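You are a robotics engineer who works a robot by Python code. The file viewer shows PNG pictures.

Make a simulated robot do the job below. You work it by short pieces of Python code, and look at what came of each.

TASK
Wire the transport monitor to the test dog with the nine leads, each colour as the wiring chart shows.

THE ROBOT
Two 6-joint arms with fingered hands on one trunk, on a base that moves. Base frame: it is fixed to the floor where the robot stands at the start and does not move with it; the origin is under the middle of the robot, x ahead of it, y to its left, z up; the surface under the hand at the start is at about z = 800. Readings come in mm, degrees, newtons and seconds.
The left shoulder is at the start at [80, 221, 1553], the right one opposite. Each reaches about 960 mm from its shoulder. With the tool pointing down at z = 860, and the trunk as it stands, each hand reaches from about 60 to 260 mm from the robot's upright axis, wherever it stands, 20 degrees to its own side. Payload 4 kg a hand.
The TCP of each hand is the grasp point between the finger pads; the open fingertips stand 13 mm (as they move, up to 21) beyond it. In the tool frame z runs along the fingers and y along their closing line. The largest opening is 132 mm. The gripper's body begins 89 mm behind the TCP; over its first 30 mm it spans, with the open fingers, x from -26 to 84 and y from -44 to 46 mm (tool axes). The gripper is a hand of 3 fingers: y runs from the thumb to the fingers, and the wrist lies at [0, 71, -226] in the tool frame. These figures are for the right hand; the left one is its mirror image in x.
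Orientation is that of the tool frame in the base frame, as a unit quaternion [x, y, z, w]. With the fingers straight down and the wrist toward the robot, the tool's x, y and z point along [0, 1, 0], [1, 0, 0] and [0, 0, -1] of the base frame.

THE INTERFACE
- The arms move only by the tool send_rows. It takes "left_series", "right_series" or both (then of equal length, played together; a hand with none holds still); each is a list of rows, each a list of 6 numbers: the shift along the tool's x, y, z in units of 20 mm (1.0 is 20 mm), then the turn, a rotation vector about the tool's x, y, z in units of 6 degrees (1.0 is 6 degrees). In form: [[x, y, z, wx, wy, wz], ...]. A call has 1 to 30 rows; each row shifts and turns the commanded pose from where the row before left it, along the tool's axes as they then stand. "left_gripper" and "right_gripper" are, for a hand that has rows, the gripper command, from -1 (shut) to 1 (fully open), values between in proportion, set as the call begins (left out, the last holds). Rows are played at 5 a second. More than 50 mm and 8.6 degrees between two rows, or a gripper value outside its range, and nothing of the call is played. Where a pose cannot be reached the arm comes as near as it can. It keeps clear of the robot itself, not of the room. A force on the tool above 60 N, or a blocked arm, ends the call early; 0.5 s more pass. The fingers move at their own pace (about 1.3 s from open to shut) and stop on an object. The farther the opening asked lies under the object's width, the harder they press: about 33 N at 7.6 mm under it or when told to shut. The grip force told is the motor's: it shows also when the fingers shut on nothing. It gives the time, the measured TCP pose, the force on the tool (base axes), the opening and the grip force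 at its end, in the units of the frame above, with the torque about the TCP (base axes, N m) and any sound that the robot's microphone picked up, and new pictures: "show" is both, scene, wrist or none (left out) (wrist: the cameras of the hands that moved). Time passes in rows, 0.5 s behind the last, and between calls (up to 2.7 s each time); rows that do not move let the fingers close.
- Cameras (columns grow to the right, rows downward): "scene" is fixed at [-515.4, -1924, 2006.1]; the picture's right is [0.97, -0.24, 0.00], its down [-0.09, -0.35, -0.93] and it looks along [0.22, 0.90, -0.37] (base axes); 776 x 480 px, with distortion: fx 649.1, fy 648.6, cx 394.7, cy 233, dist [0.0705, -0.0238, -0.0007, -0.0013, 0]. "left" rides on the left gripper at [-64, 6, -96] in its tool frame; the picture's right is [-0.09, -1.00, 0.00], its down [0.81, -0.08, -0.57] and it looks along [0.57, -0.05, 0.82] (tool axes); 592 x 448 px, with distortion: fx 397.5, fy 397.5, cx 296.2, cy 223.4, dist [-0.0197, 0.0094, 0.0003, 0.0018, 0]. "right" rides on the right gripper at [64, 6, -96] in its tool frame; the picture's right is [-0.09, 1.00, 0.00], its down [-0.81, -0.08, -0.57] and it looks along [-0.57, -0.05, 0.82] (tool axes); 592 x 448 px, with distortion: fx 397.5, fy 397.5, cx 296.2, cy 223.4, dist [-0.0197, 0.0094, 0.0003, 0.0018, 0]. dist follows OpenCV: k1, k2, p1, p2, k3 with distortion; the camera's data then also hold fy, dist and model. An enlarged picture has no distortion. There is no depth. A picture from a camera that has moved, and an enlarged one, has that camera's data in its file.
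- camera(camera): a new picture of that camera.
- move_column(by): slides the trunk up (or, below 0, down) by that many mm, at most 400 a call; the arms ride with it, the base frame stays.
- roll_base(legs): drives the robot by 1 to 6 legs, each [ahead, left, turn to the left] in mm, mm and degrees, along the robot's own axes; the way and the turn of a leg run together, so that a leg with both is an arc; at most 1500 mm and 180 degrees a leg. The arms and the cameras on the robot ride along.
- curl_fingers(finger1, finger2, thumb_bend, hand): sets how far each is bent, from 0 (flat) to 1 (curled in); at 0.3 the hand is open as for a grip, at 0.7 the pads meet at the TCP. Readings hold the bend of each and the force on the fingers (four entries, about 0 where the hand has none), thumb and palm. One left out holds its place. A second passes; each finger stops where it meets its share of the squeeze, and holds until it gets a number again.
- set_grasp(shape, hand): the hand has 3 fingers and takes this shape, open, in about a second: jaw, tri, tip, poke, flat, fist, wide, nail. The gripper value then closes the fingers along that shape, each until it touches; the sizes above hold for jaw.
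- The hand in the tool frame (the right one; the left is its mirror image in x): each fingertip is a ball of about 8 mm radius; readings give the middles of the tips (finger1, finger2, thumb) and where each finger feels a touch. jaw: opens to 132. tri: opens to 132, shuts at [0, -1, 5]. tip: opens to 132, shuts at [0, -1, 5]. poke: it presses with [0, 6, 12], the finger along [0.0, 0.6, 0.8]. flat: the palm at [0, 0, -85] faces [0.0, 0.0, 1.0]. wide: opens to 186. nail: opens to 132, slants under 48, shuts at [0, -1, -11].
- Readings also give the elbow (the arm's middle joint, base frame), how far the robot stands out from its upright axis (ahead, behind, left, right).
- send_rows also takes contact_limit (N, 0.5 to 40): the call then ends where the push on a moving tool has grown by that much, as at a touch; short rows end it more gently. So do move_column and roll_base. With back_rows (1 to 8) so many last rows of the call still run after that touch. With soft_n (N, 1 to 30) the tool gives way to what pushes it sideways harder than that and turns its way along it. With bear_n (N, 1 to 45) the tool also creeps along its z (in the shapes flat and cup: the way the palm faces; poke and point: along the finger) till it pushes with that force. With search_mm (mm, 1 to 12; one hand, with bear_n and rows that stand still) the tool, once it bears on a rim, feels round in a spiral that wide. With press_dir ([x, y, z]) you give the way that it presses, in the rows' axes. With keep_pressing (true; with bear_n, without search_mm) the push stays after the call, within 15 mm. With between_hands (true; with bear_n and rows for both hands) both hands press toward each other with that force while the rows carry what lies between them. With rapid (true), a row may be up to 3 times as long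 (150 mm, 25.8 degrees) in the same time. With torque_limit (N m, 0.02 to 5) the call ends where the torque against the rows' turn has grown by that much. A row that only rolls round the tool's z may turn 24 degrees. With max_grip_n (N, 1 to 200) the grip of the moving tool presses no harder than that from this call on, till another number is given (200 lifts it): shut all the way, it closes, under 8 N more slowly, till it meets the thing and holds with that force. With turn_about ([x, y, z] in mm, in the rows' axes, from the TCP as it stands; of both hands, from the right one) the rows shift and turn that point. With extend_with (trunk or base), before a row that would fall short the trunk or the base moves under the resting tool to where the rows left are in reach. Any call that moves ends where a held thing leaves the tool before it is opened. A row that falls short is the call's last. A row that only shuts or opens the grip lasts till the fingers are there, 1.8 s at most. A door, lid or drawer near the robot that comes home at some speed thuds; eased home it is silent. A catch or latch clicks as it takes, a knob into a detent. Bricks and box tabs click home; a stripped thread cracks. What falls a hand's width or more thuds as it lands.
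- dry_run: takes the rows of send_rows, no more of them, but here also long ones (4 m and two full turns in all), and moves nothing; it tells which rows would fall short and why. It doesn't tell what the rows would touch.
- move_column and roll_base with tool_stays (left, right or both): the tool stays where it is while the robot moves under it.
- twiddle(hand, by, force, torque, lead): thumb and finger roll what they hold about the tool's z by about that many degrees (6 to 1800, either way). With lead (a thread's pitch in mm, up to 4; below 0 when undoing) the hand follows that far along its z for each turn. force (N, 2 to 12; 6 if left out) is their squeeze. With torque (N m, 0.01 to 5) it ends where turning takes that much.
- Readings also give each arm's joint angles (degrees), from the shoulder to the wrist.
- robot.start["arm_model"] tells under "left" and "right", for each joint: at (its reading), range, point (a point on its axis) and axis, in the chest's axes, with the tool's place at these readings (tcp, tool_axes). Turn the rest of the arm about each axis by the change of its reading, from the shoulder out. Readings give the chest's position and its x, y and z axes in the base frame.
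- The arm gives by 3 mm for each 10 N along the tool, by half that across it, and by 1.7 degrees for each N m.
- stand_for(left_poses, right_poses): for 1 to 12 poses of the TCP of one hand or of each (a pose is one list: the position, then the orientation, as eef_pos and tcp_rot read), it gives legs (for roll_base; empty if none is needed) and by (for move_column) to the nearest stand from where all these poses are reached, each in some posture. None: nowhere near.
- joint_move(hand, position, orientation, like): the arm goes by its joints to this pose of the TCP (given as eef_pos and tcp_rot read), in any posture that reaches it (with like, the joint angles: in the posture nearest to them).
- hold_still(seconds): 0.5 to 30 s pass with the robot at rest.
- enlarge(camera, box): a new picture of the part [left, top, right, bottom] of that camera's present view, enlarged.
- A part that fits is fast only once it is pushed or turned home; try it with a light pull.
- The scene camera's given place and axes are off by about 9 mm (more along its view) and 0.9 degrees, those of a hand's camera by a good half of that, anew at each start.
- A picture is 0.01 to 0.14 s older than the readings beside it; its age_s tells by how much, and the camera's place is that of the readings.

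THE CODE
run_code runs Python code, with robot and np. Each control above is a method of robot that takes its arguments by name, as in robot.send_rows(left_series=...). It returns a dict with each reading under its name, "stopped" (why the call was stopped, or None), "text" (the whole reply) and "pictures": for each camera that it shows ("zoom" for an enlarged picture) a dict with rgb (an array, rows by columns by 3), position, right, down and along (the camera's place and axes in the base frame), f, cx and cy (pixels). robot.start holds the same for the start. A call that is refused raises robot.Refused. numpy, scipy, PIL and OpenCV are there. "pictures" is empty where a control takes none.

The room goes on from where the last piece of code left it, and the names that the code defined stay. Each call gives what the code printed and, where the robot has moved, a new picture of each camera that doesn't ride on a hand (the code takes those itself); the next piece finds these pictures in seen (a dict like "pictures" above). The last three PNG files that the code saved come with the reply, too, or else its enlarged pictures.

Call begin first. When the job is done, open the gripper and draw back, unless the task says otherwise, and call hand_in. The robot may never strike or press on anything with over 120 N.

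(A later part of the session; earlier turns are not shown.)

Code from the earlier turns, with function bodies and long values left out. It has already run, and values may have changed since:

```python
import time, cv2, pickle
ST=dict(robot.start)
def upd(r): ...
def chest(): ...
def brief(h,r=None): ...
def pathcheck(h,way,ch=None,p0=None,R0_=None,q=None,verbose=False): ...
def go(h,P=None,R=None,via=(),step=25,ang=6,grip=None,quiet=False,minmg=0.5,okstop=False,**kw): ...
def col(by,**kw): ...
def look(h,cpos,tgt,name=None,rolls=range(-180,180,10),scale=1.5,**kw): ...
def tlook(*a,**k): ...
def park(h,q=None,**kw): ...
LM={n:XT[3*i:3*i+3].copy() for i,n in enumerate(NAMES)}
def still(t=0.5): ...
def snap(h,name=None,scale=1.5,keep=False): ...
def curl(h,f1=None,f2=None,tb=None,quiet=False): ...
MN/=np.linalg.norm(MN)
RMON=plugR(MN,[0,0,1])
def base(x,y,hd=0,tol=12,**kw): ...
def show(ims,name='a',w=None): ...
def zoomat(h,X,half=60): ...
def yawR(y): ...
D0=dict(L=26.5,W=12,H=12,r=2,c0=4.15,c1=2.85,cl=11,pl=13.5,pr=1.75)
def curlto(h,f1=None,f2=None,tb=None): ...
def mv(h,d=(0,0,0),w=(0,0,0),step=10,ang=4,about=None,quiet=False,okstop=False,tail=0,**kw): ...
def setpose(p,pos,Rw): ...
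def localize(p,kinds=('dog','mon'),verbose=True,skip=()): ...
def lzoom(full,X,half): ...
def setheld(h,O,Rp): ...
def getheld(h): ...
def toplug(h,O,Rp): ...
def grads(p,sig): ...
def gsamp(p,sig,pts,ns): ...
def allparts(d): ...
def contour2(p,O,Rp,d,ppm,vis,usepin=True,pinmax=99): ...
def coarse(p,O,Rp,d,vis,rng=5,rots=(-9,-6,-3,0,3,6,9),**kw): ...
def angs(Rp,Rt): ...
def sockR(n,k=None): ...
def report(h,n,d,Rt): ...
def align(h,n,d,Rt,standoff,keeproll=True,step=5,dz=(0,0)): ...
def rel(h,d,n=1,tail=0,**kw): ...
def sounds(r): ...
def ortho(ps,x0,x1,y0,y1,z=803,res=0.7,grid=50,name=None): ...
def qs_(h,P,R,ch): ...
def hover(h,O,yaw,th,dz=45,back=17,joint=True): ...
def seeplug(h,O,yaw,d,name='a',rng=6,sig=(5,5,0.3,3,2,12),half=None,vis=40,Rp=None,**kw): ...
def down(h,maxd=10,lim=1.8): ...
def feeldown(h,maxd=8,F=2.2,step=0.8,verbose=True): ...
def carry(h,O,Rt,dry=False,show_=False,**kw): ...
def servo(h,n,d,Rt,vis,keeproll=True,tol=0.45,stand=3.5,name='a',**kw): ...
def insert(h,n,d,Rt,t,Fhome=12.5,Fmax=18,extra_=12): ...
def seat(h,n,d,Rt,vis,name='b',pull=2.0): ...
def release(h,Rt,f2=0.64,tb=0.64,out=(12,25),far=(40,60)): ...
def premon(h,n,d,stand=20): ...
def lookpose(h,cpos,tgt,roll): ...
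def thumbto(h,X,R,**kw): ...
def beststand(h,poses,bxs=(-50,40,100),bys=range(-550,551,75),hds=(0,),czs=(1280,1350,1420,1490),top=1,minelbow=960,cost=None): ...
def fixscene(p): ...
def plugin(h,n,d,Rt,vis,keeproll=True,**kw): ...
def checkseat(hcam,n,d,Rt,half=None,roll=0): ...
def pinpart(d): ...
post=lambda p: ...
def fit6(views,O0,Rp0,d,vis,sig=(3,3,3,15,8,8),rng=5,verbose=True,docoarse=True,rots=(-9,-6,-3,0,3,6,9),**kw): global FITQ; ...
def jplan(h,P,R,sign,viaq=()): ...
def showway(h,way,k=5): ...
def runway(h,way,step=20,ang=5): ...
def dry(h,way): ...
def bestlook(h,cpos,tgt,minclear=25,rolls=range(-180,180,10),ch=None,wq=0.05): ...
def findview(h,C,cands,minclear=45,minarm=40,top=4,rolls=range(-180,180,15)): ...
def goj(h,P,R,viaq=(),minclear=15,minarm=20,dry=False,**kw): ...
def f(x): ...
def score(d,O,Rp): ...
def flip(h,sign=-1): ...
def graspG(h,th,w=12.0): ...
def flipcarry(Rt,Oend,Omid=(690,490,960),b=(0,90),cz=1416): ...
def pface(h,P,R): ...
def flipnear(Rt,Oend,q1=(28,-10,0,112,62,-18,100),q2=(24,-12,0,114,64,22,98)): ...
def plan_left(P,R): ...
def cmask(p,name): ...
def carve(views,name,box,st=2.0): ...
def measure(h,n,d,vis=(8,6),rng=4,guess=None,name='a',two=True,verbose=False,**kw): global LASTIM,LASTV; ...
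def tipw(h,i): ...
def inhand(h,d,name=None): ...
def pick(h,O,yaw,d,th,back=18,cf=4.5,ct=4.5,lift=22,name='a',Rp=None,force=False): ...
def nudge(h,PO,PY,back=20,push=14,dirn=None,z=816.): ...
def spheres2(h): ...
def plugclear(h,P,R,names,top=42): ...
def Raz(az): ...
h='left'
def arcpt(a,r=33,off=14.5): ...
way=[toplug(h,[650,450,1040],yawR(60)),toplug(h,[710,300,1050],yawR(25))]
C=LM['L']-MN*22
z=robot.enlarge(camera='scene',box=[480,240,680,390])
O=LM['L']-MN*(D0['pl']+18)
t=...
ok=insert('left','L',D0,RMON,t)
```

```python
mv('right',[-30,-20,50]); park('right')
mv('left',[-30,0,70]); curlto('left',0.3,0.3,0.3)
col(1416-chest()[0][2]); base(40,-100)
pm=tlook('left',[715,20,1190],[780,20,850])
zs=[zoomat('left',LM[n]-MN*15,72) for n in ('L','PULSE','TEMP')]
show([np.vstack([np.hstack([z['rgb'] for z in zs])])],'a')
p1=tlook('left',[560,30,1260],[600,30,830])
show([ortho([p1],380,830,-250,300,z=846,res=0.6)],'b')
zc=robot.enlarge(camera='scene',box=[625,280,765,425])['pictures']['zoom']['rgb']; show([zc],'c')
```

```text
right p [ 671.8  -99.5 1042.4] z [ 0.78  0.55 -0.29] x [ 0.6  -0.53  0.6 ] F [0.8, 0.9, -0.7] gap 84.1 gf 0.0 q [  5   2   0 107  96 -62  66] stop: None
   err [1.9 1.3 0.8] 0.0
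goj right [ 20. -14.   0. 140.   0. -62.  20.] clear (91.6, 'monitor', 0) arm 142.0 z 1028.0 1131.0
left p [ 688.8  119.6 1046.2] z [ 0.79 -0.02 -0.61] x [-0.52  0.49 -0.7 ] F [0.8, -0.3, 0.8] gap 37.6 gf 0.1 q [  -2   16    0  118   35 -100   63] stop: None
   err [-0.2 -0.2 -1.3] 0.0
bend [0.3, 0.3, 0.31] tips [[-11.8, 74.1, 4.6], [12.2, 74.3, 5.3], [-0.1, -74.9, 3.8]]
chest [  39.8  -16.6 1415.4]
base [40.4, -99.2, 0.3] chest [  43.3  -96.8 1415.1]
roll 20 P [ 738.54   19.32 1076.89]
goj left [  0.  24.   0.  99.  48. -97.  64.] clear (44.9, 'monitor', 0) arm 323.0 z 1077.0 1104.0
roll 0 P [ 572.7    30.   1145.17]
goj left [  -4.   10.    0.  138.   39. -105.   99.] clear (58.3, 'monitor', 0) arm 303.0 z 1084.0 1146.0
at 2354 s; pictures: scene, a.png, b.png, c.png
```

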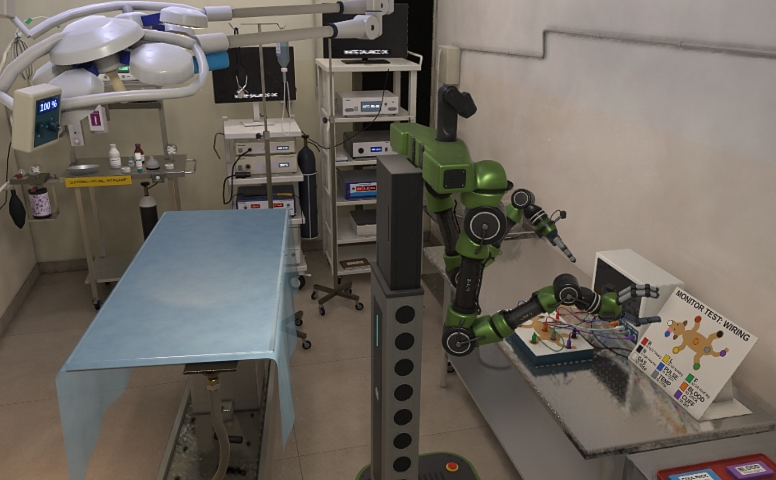

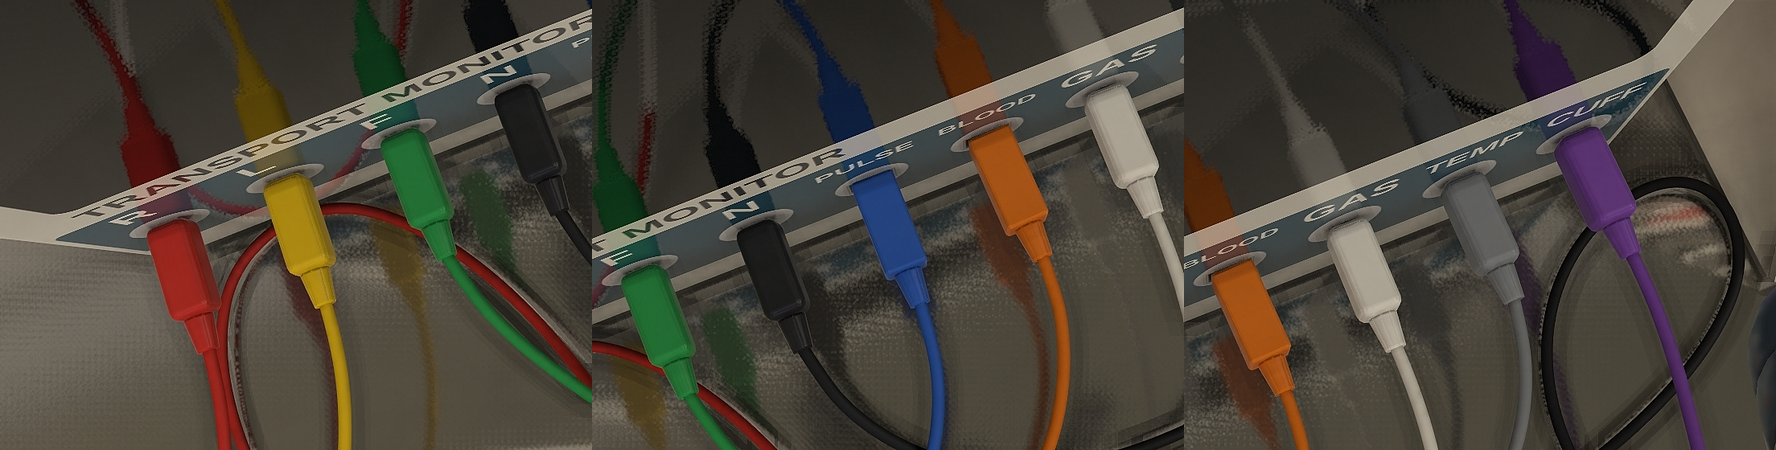

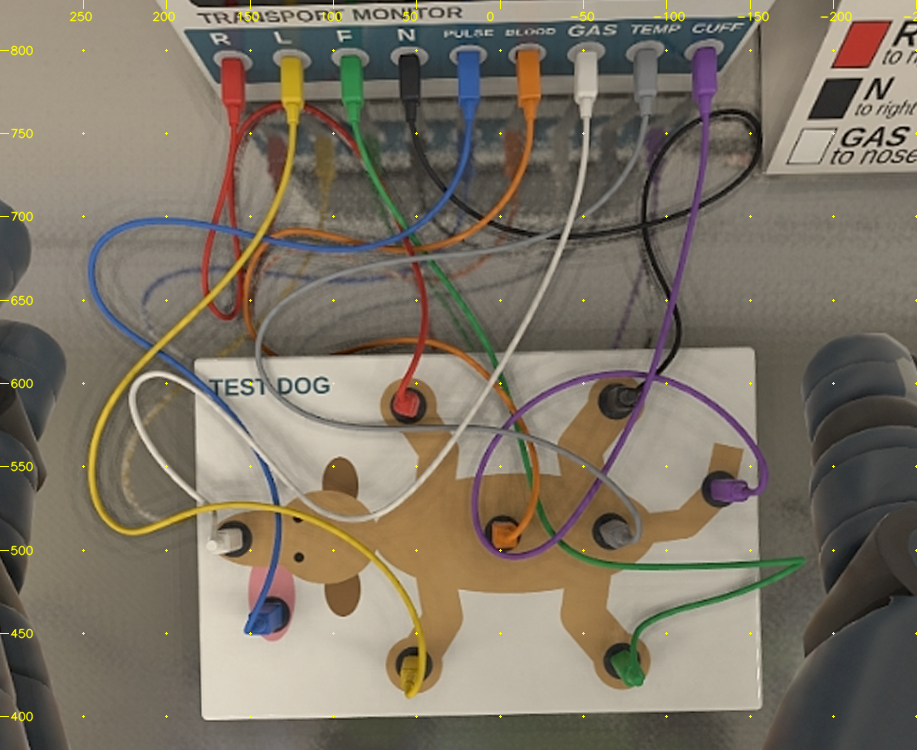

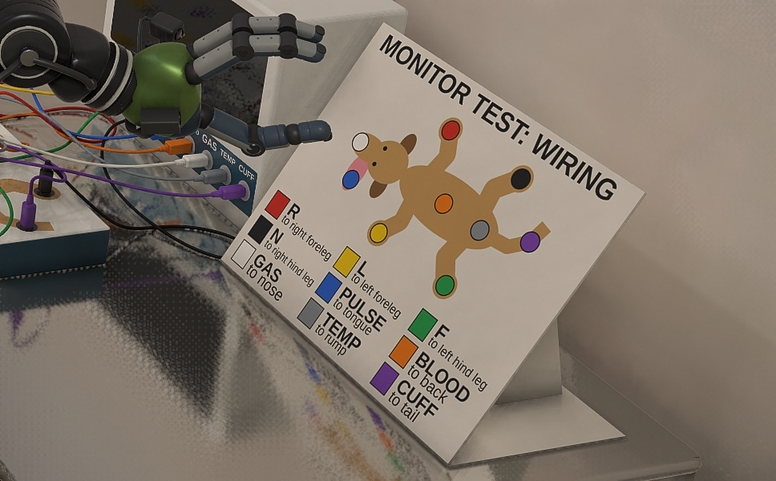

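```python
base(-10,-60)
CL=np.array([490,90,855.])
o=findview('left',CL,[[x,y,z] for x in (330,400,470) for y in (380,430) for z in (950,980)],top=4,minclear=55)
if o:
    pl=look('left',o[0][1],CL,rolls=[o[0][2]])
    show([np.vstack([np.hstack([cv2.resize(zoomat('left',LM[n]+[0,0,14],42)['rgb'],None,fx=.75,fy=.75) for n in r_]) for r_ in (('nose','tongue','LF'),('RF','back','LH'))])],'a')
CR=np.array([520,-90,855.])
o=findview('right',CR,[[x,y,z] for x in (400,470,540) for y in (-380,-430) for z in (950,980)],top=4,minclear=55)
if o:
    pr=look('right',o[0][1],CR,rolls=[o[0][2]])
    show([np.vstack([np.hstack([cv2.resize(zoomat('right',LM[n]+[0,0,14],42)['rgb'],None,fx=.75,fy=.75) for n in r_]) for r_ in (('tail','rump','RH'),('LH','back','LF'))])],'b')
```

```text
base [-12.3, -59.1, 0.1] chest [  -7.8  -59.8 1414.6]
(6.3, [470, 380, 980], -90, 21, (91.8, 'dog', 0), 325, [37, 3, 0, 105, 54, -82, 151])
(6.1, [470, 430, 980], -90, 23, (104.1, 'table', 1), 358, [43, 8, 0, 98, 59, -87, 149])
(5.7, [470, 380, 950], -90, 26, (73.1, 'dog', 0), 325, [39, 2, 0, 99, 61, -80, 146])
(5.6, [400, 430, 980], -120, 17, (107.4, 'table', 1), 311, [49, -1, 0, 109, 56, -83, 155])
roll -90 P [477.59 274.93 932.55]
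goj left [ 37.   3.   0. 105.  54. -82. 151.] clear (91.4, 'dog', 0) arm 305.0 z 933.0 1126.0
(4.3, [470, -380, 980], 60, 40, (82.4, 'table', 0), 315, [28, -14, 0, 107, 89, -65, 102])
(4.1, [400, -380, 980], 75, 35, (82.9, 'table', 0), 289, [33, -26, 0, 112, 101, -61, 84])
(3.9, [470, -380, 950], 75, 43, (62.7, 'table', 0), 317, [27, -13, 0, 104, 87, -60, 111])
(3.7, [400, -430, 980], 120, 17, (105.0, 'table', 0), 303, [34, -17, 0, 121, 55, -63, 155])
roll 60 P [ 490.18 -276.25  933.34]
goj right [ 28. -14.   0. 107.  89. -65. 102.] clear (82.8, 'table', 1) arm 315.0 z 931.0 1178.0
at 2366 s; pictures: scene, a.png, b.png
```

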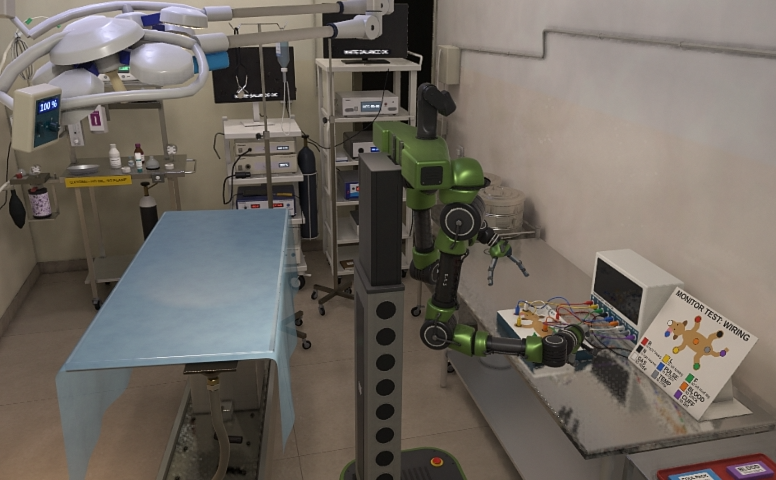

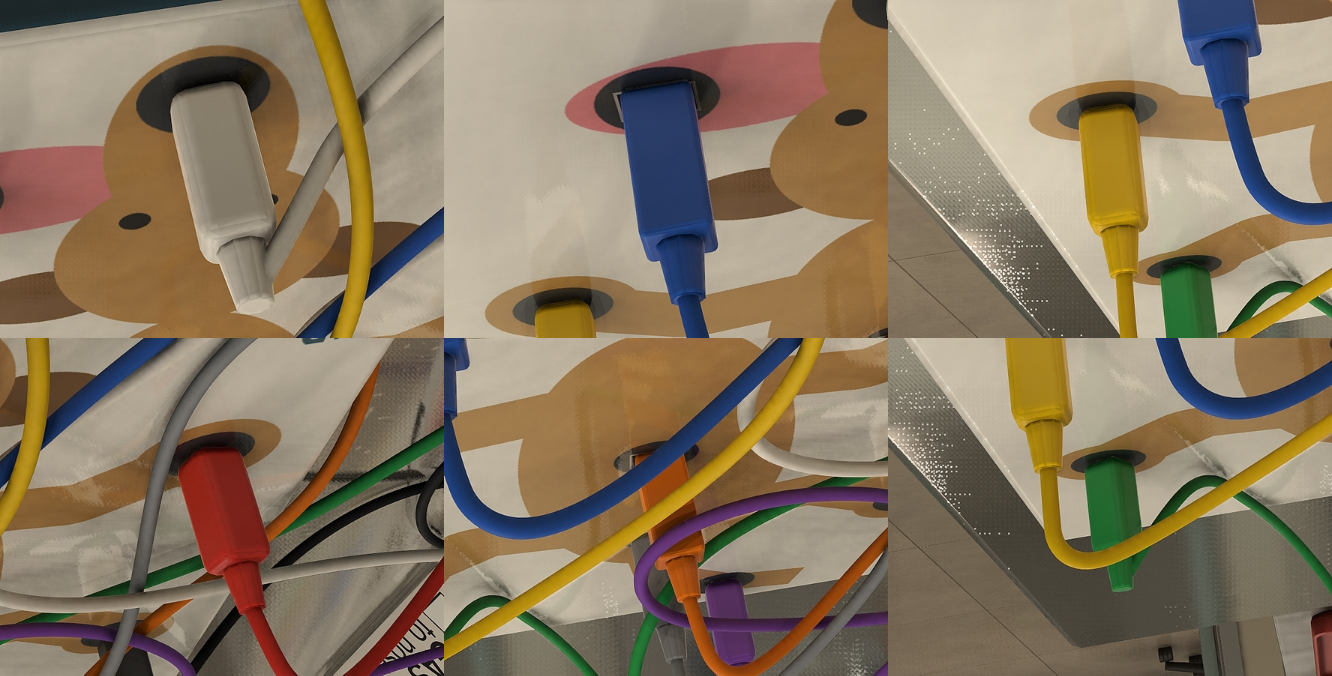

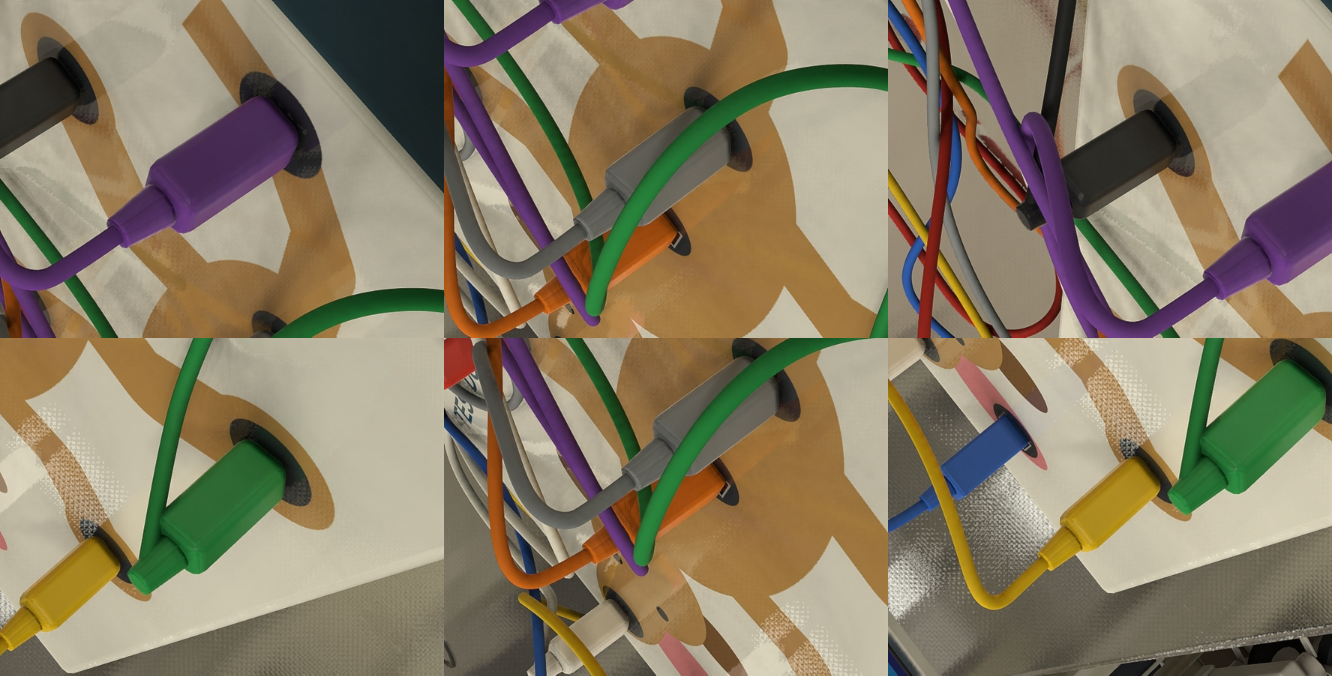

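```python
mv('left',[-20,30,90]); park('left')
mv('right',[-20,-30,90]); park('right')
for hh in ('left','right'):
    r=upd(robot.set_grasp(shape='jaw',hand=hh)); print(hh,r[hh+'_finger_gap'],r[hh+'_eef_pos'],r[hh+'_grasp_force'])
base(-40,-20)
r=upd(robot.hold_still(seconds=3)); print(sounds(r),ST['left_mean force'],ST['right_mean force'],ST['left_eef_pos'],ST['right_eef_pos'])
z=robot.enlarge(camera='scene',box=[480,235,680,385])['pictures']['zoom']['rgb']
s0=robot.start['pictures']['scene']['rgb']; s1=robot.camera(camera='scene')['pictures']['scene']['rgb']
show([z],'a'); show([cv2.resize(s0[220:480,430:776],None,fx=1.8,fy=1.8),cv2.resize(s1[220:480,430:776],None,fx=1.8,fy=1.8)],'b')
```

```text
left p [ 454.5  305.7 1021.5] z [ 0.13 -0.53 -0.84] x [-0.17 -0.85  0.5 ] F [-0.1, 0.2, 1.3] gap 133.7 gf 0.1 q [ 43   7   0 116  56 -95 161] stop: None
   err [-0.6  0.3 -2. ] 0.0
goj left [ 20. -14.   0. 140.   0. -62.  20.] clear (165.9, 'table', 0) arm 256.0 z 998.0 1195.0
right p [ 472.2 -307.2 1022.9] z [ 0.57  0.53 -0.63] x [ 0.58 -0.8  -0.15] F [0.8, 0.1, -0.7] gap 84.1 gf 0.1 q [ 36 -13   0 122  84 -73 118] stop: None
   err [-0.1  0.1 -2. ] 0.0
goj right [ 20. -14.   0. 140.   0. -62.  20.] clear (159.9, 'table', 1) arm 254.0 z 1005.0 1194.0
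left 130.9 [506.1, 356.2, 1196.5] 0.1
right 131.6 [505.9, -470.9, 1196.1] 0.0
base [-37.5, -23.8, 0.3] chest [ -35.3  -20.8 1414.6]
[] [-0.06, -0.17, -0.02] [0.0, -0.09, 0.02] [480.8, 394.5, 1195.6] [478.6, -432.5, 1196.7]
at 2392 s; pictures: scene, a.png, b.png
```

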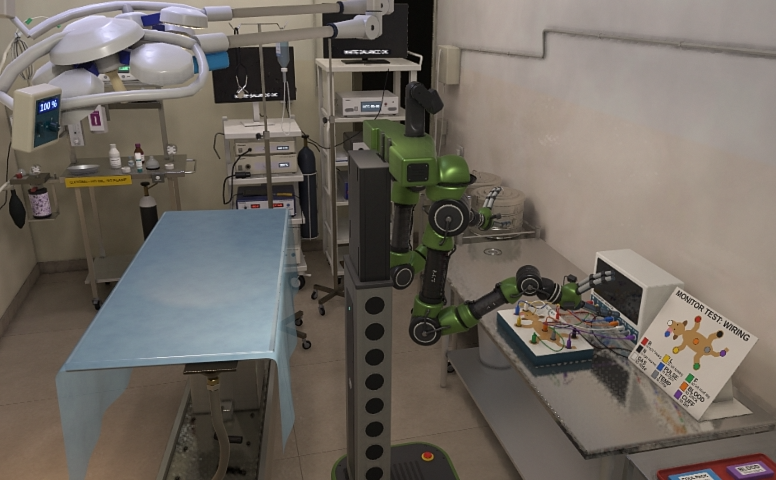

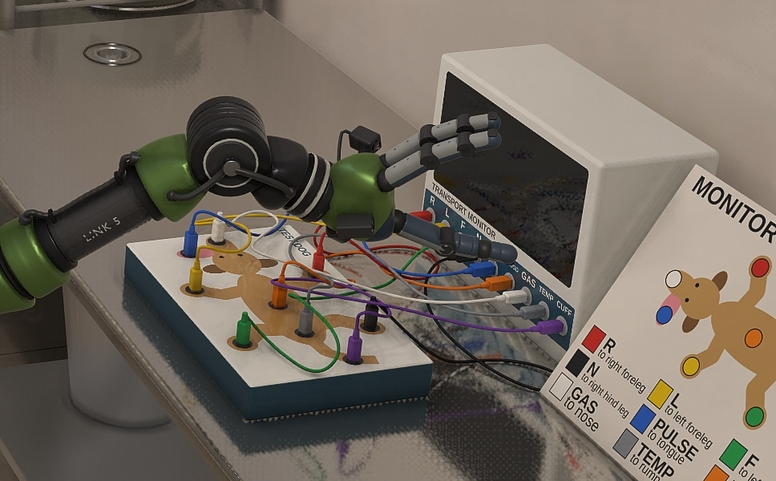

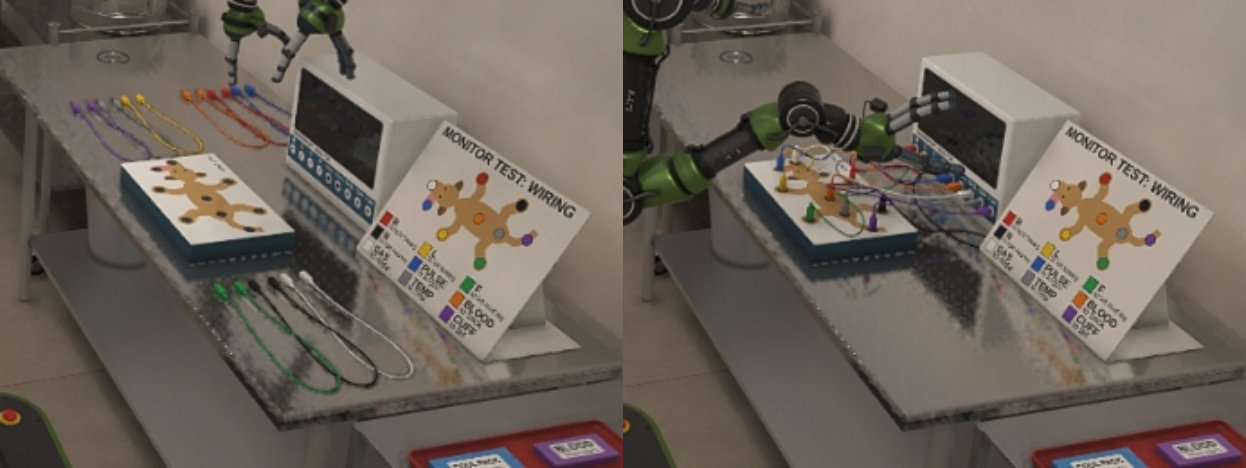

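Request:
hand_in()

```text
Handed in.
```

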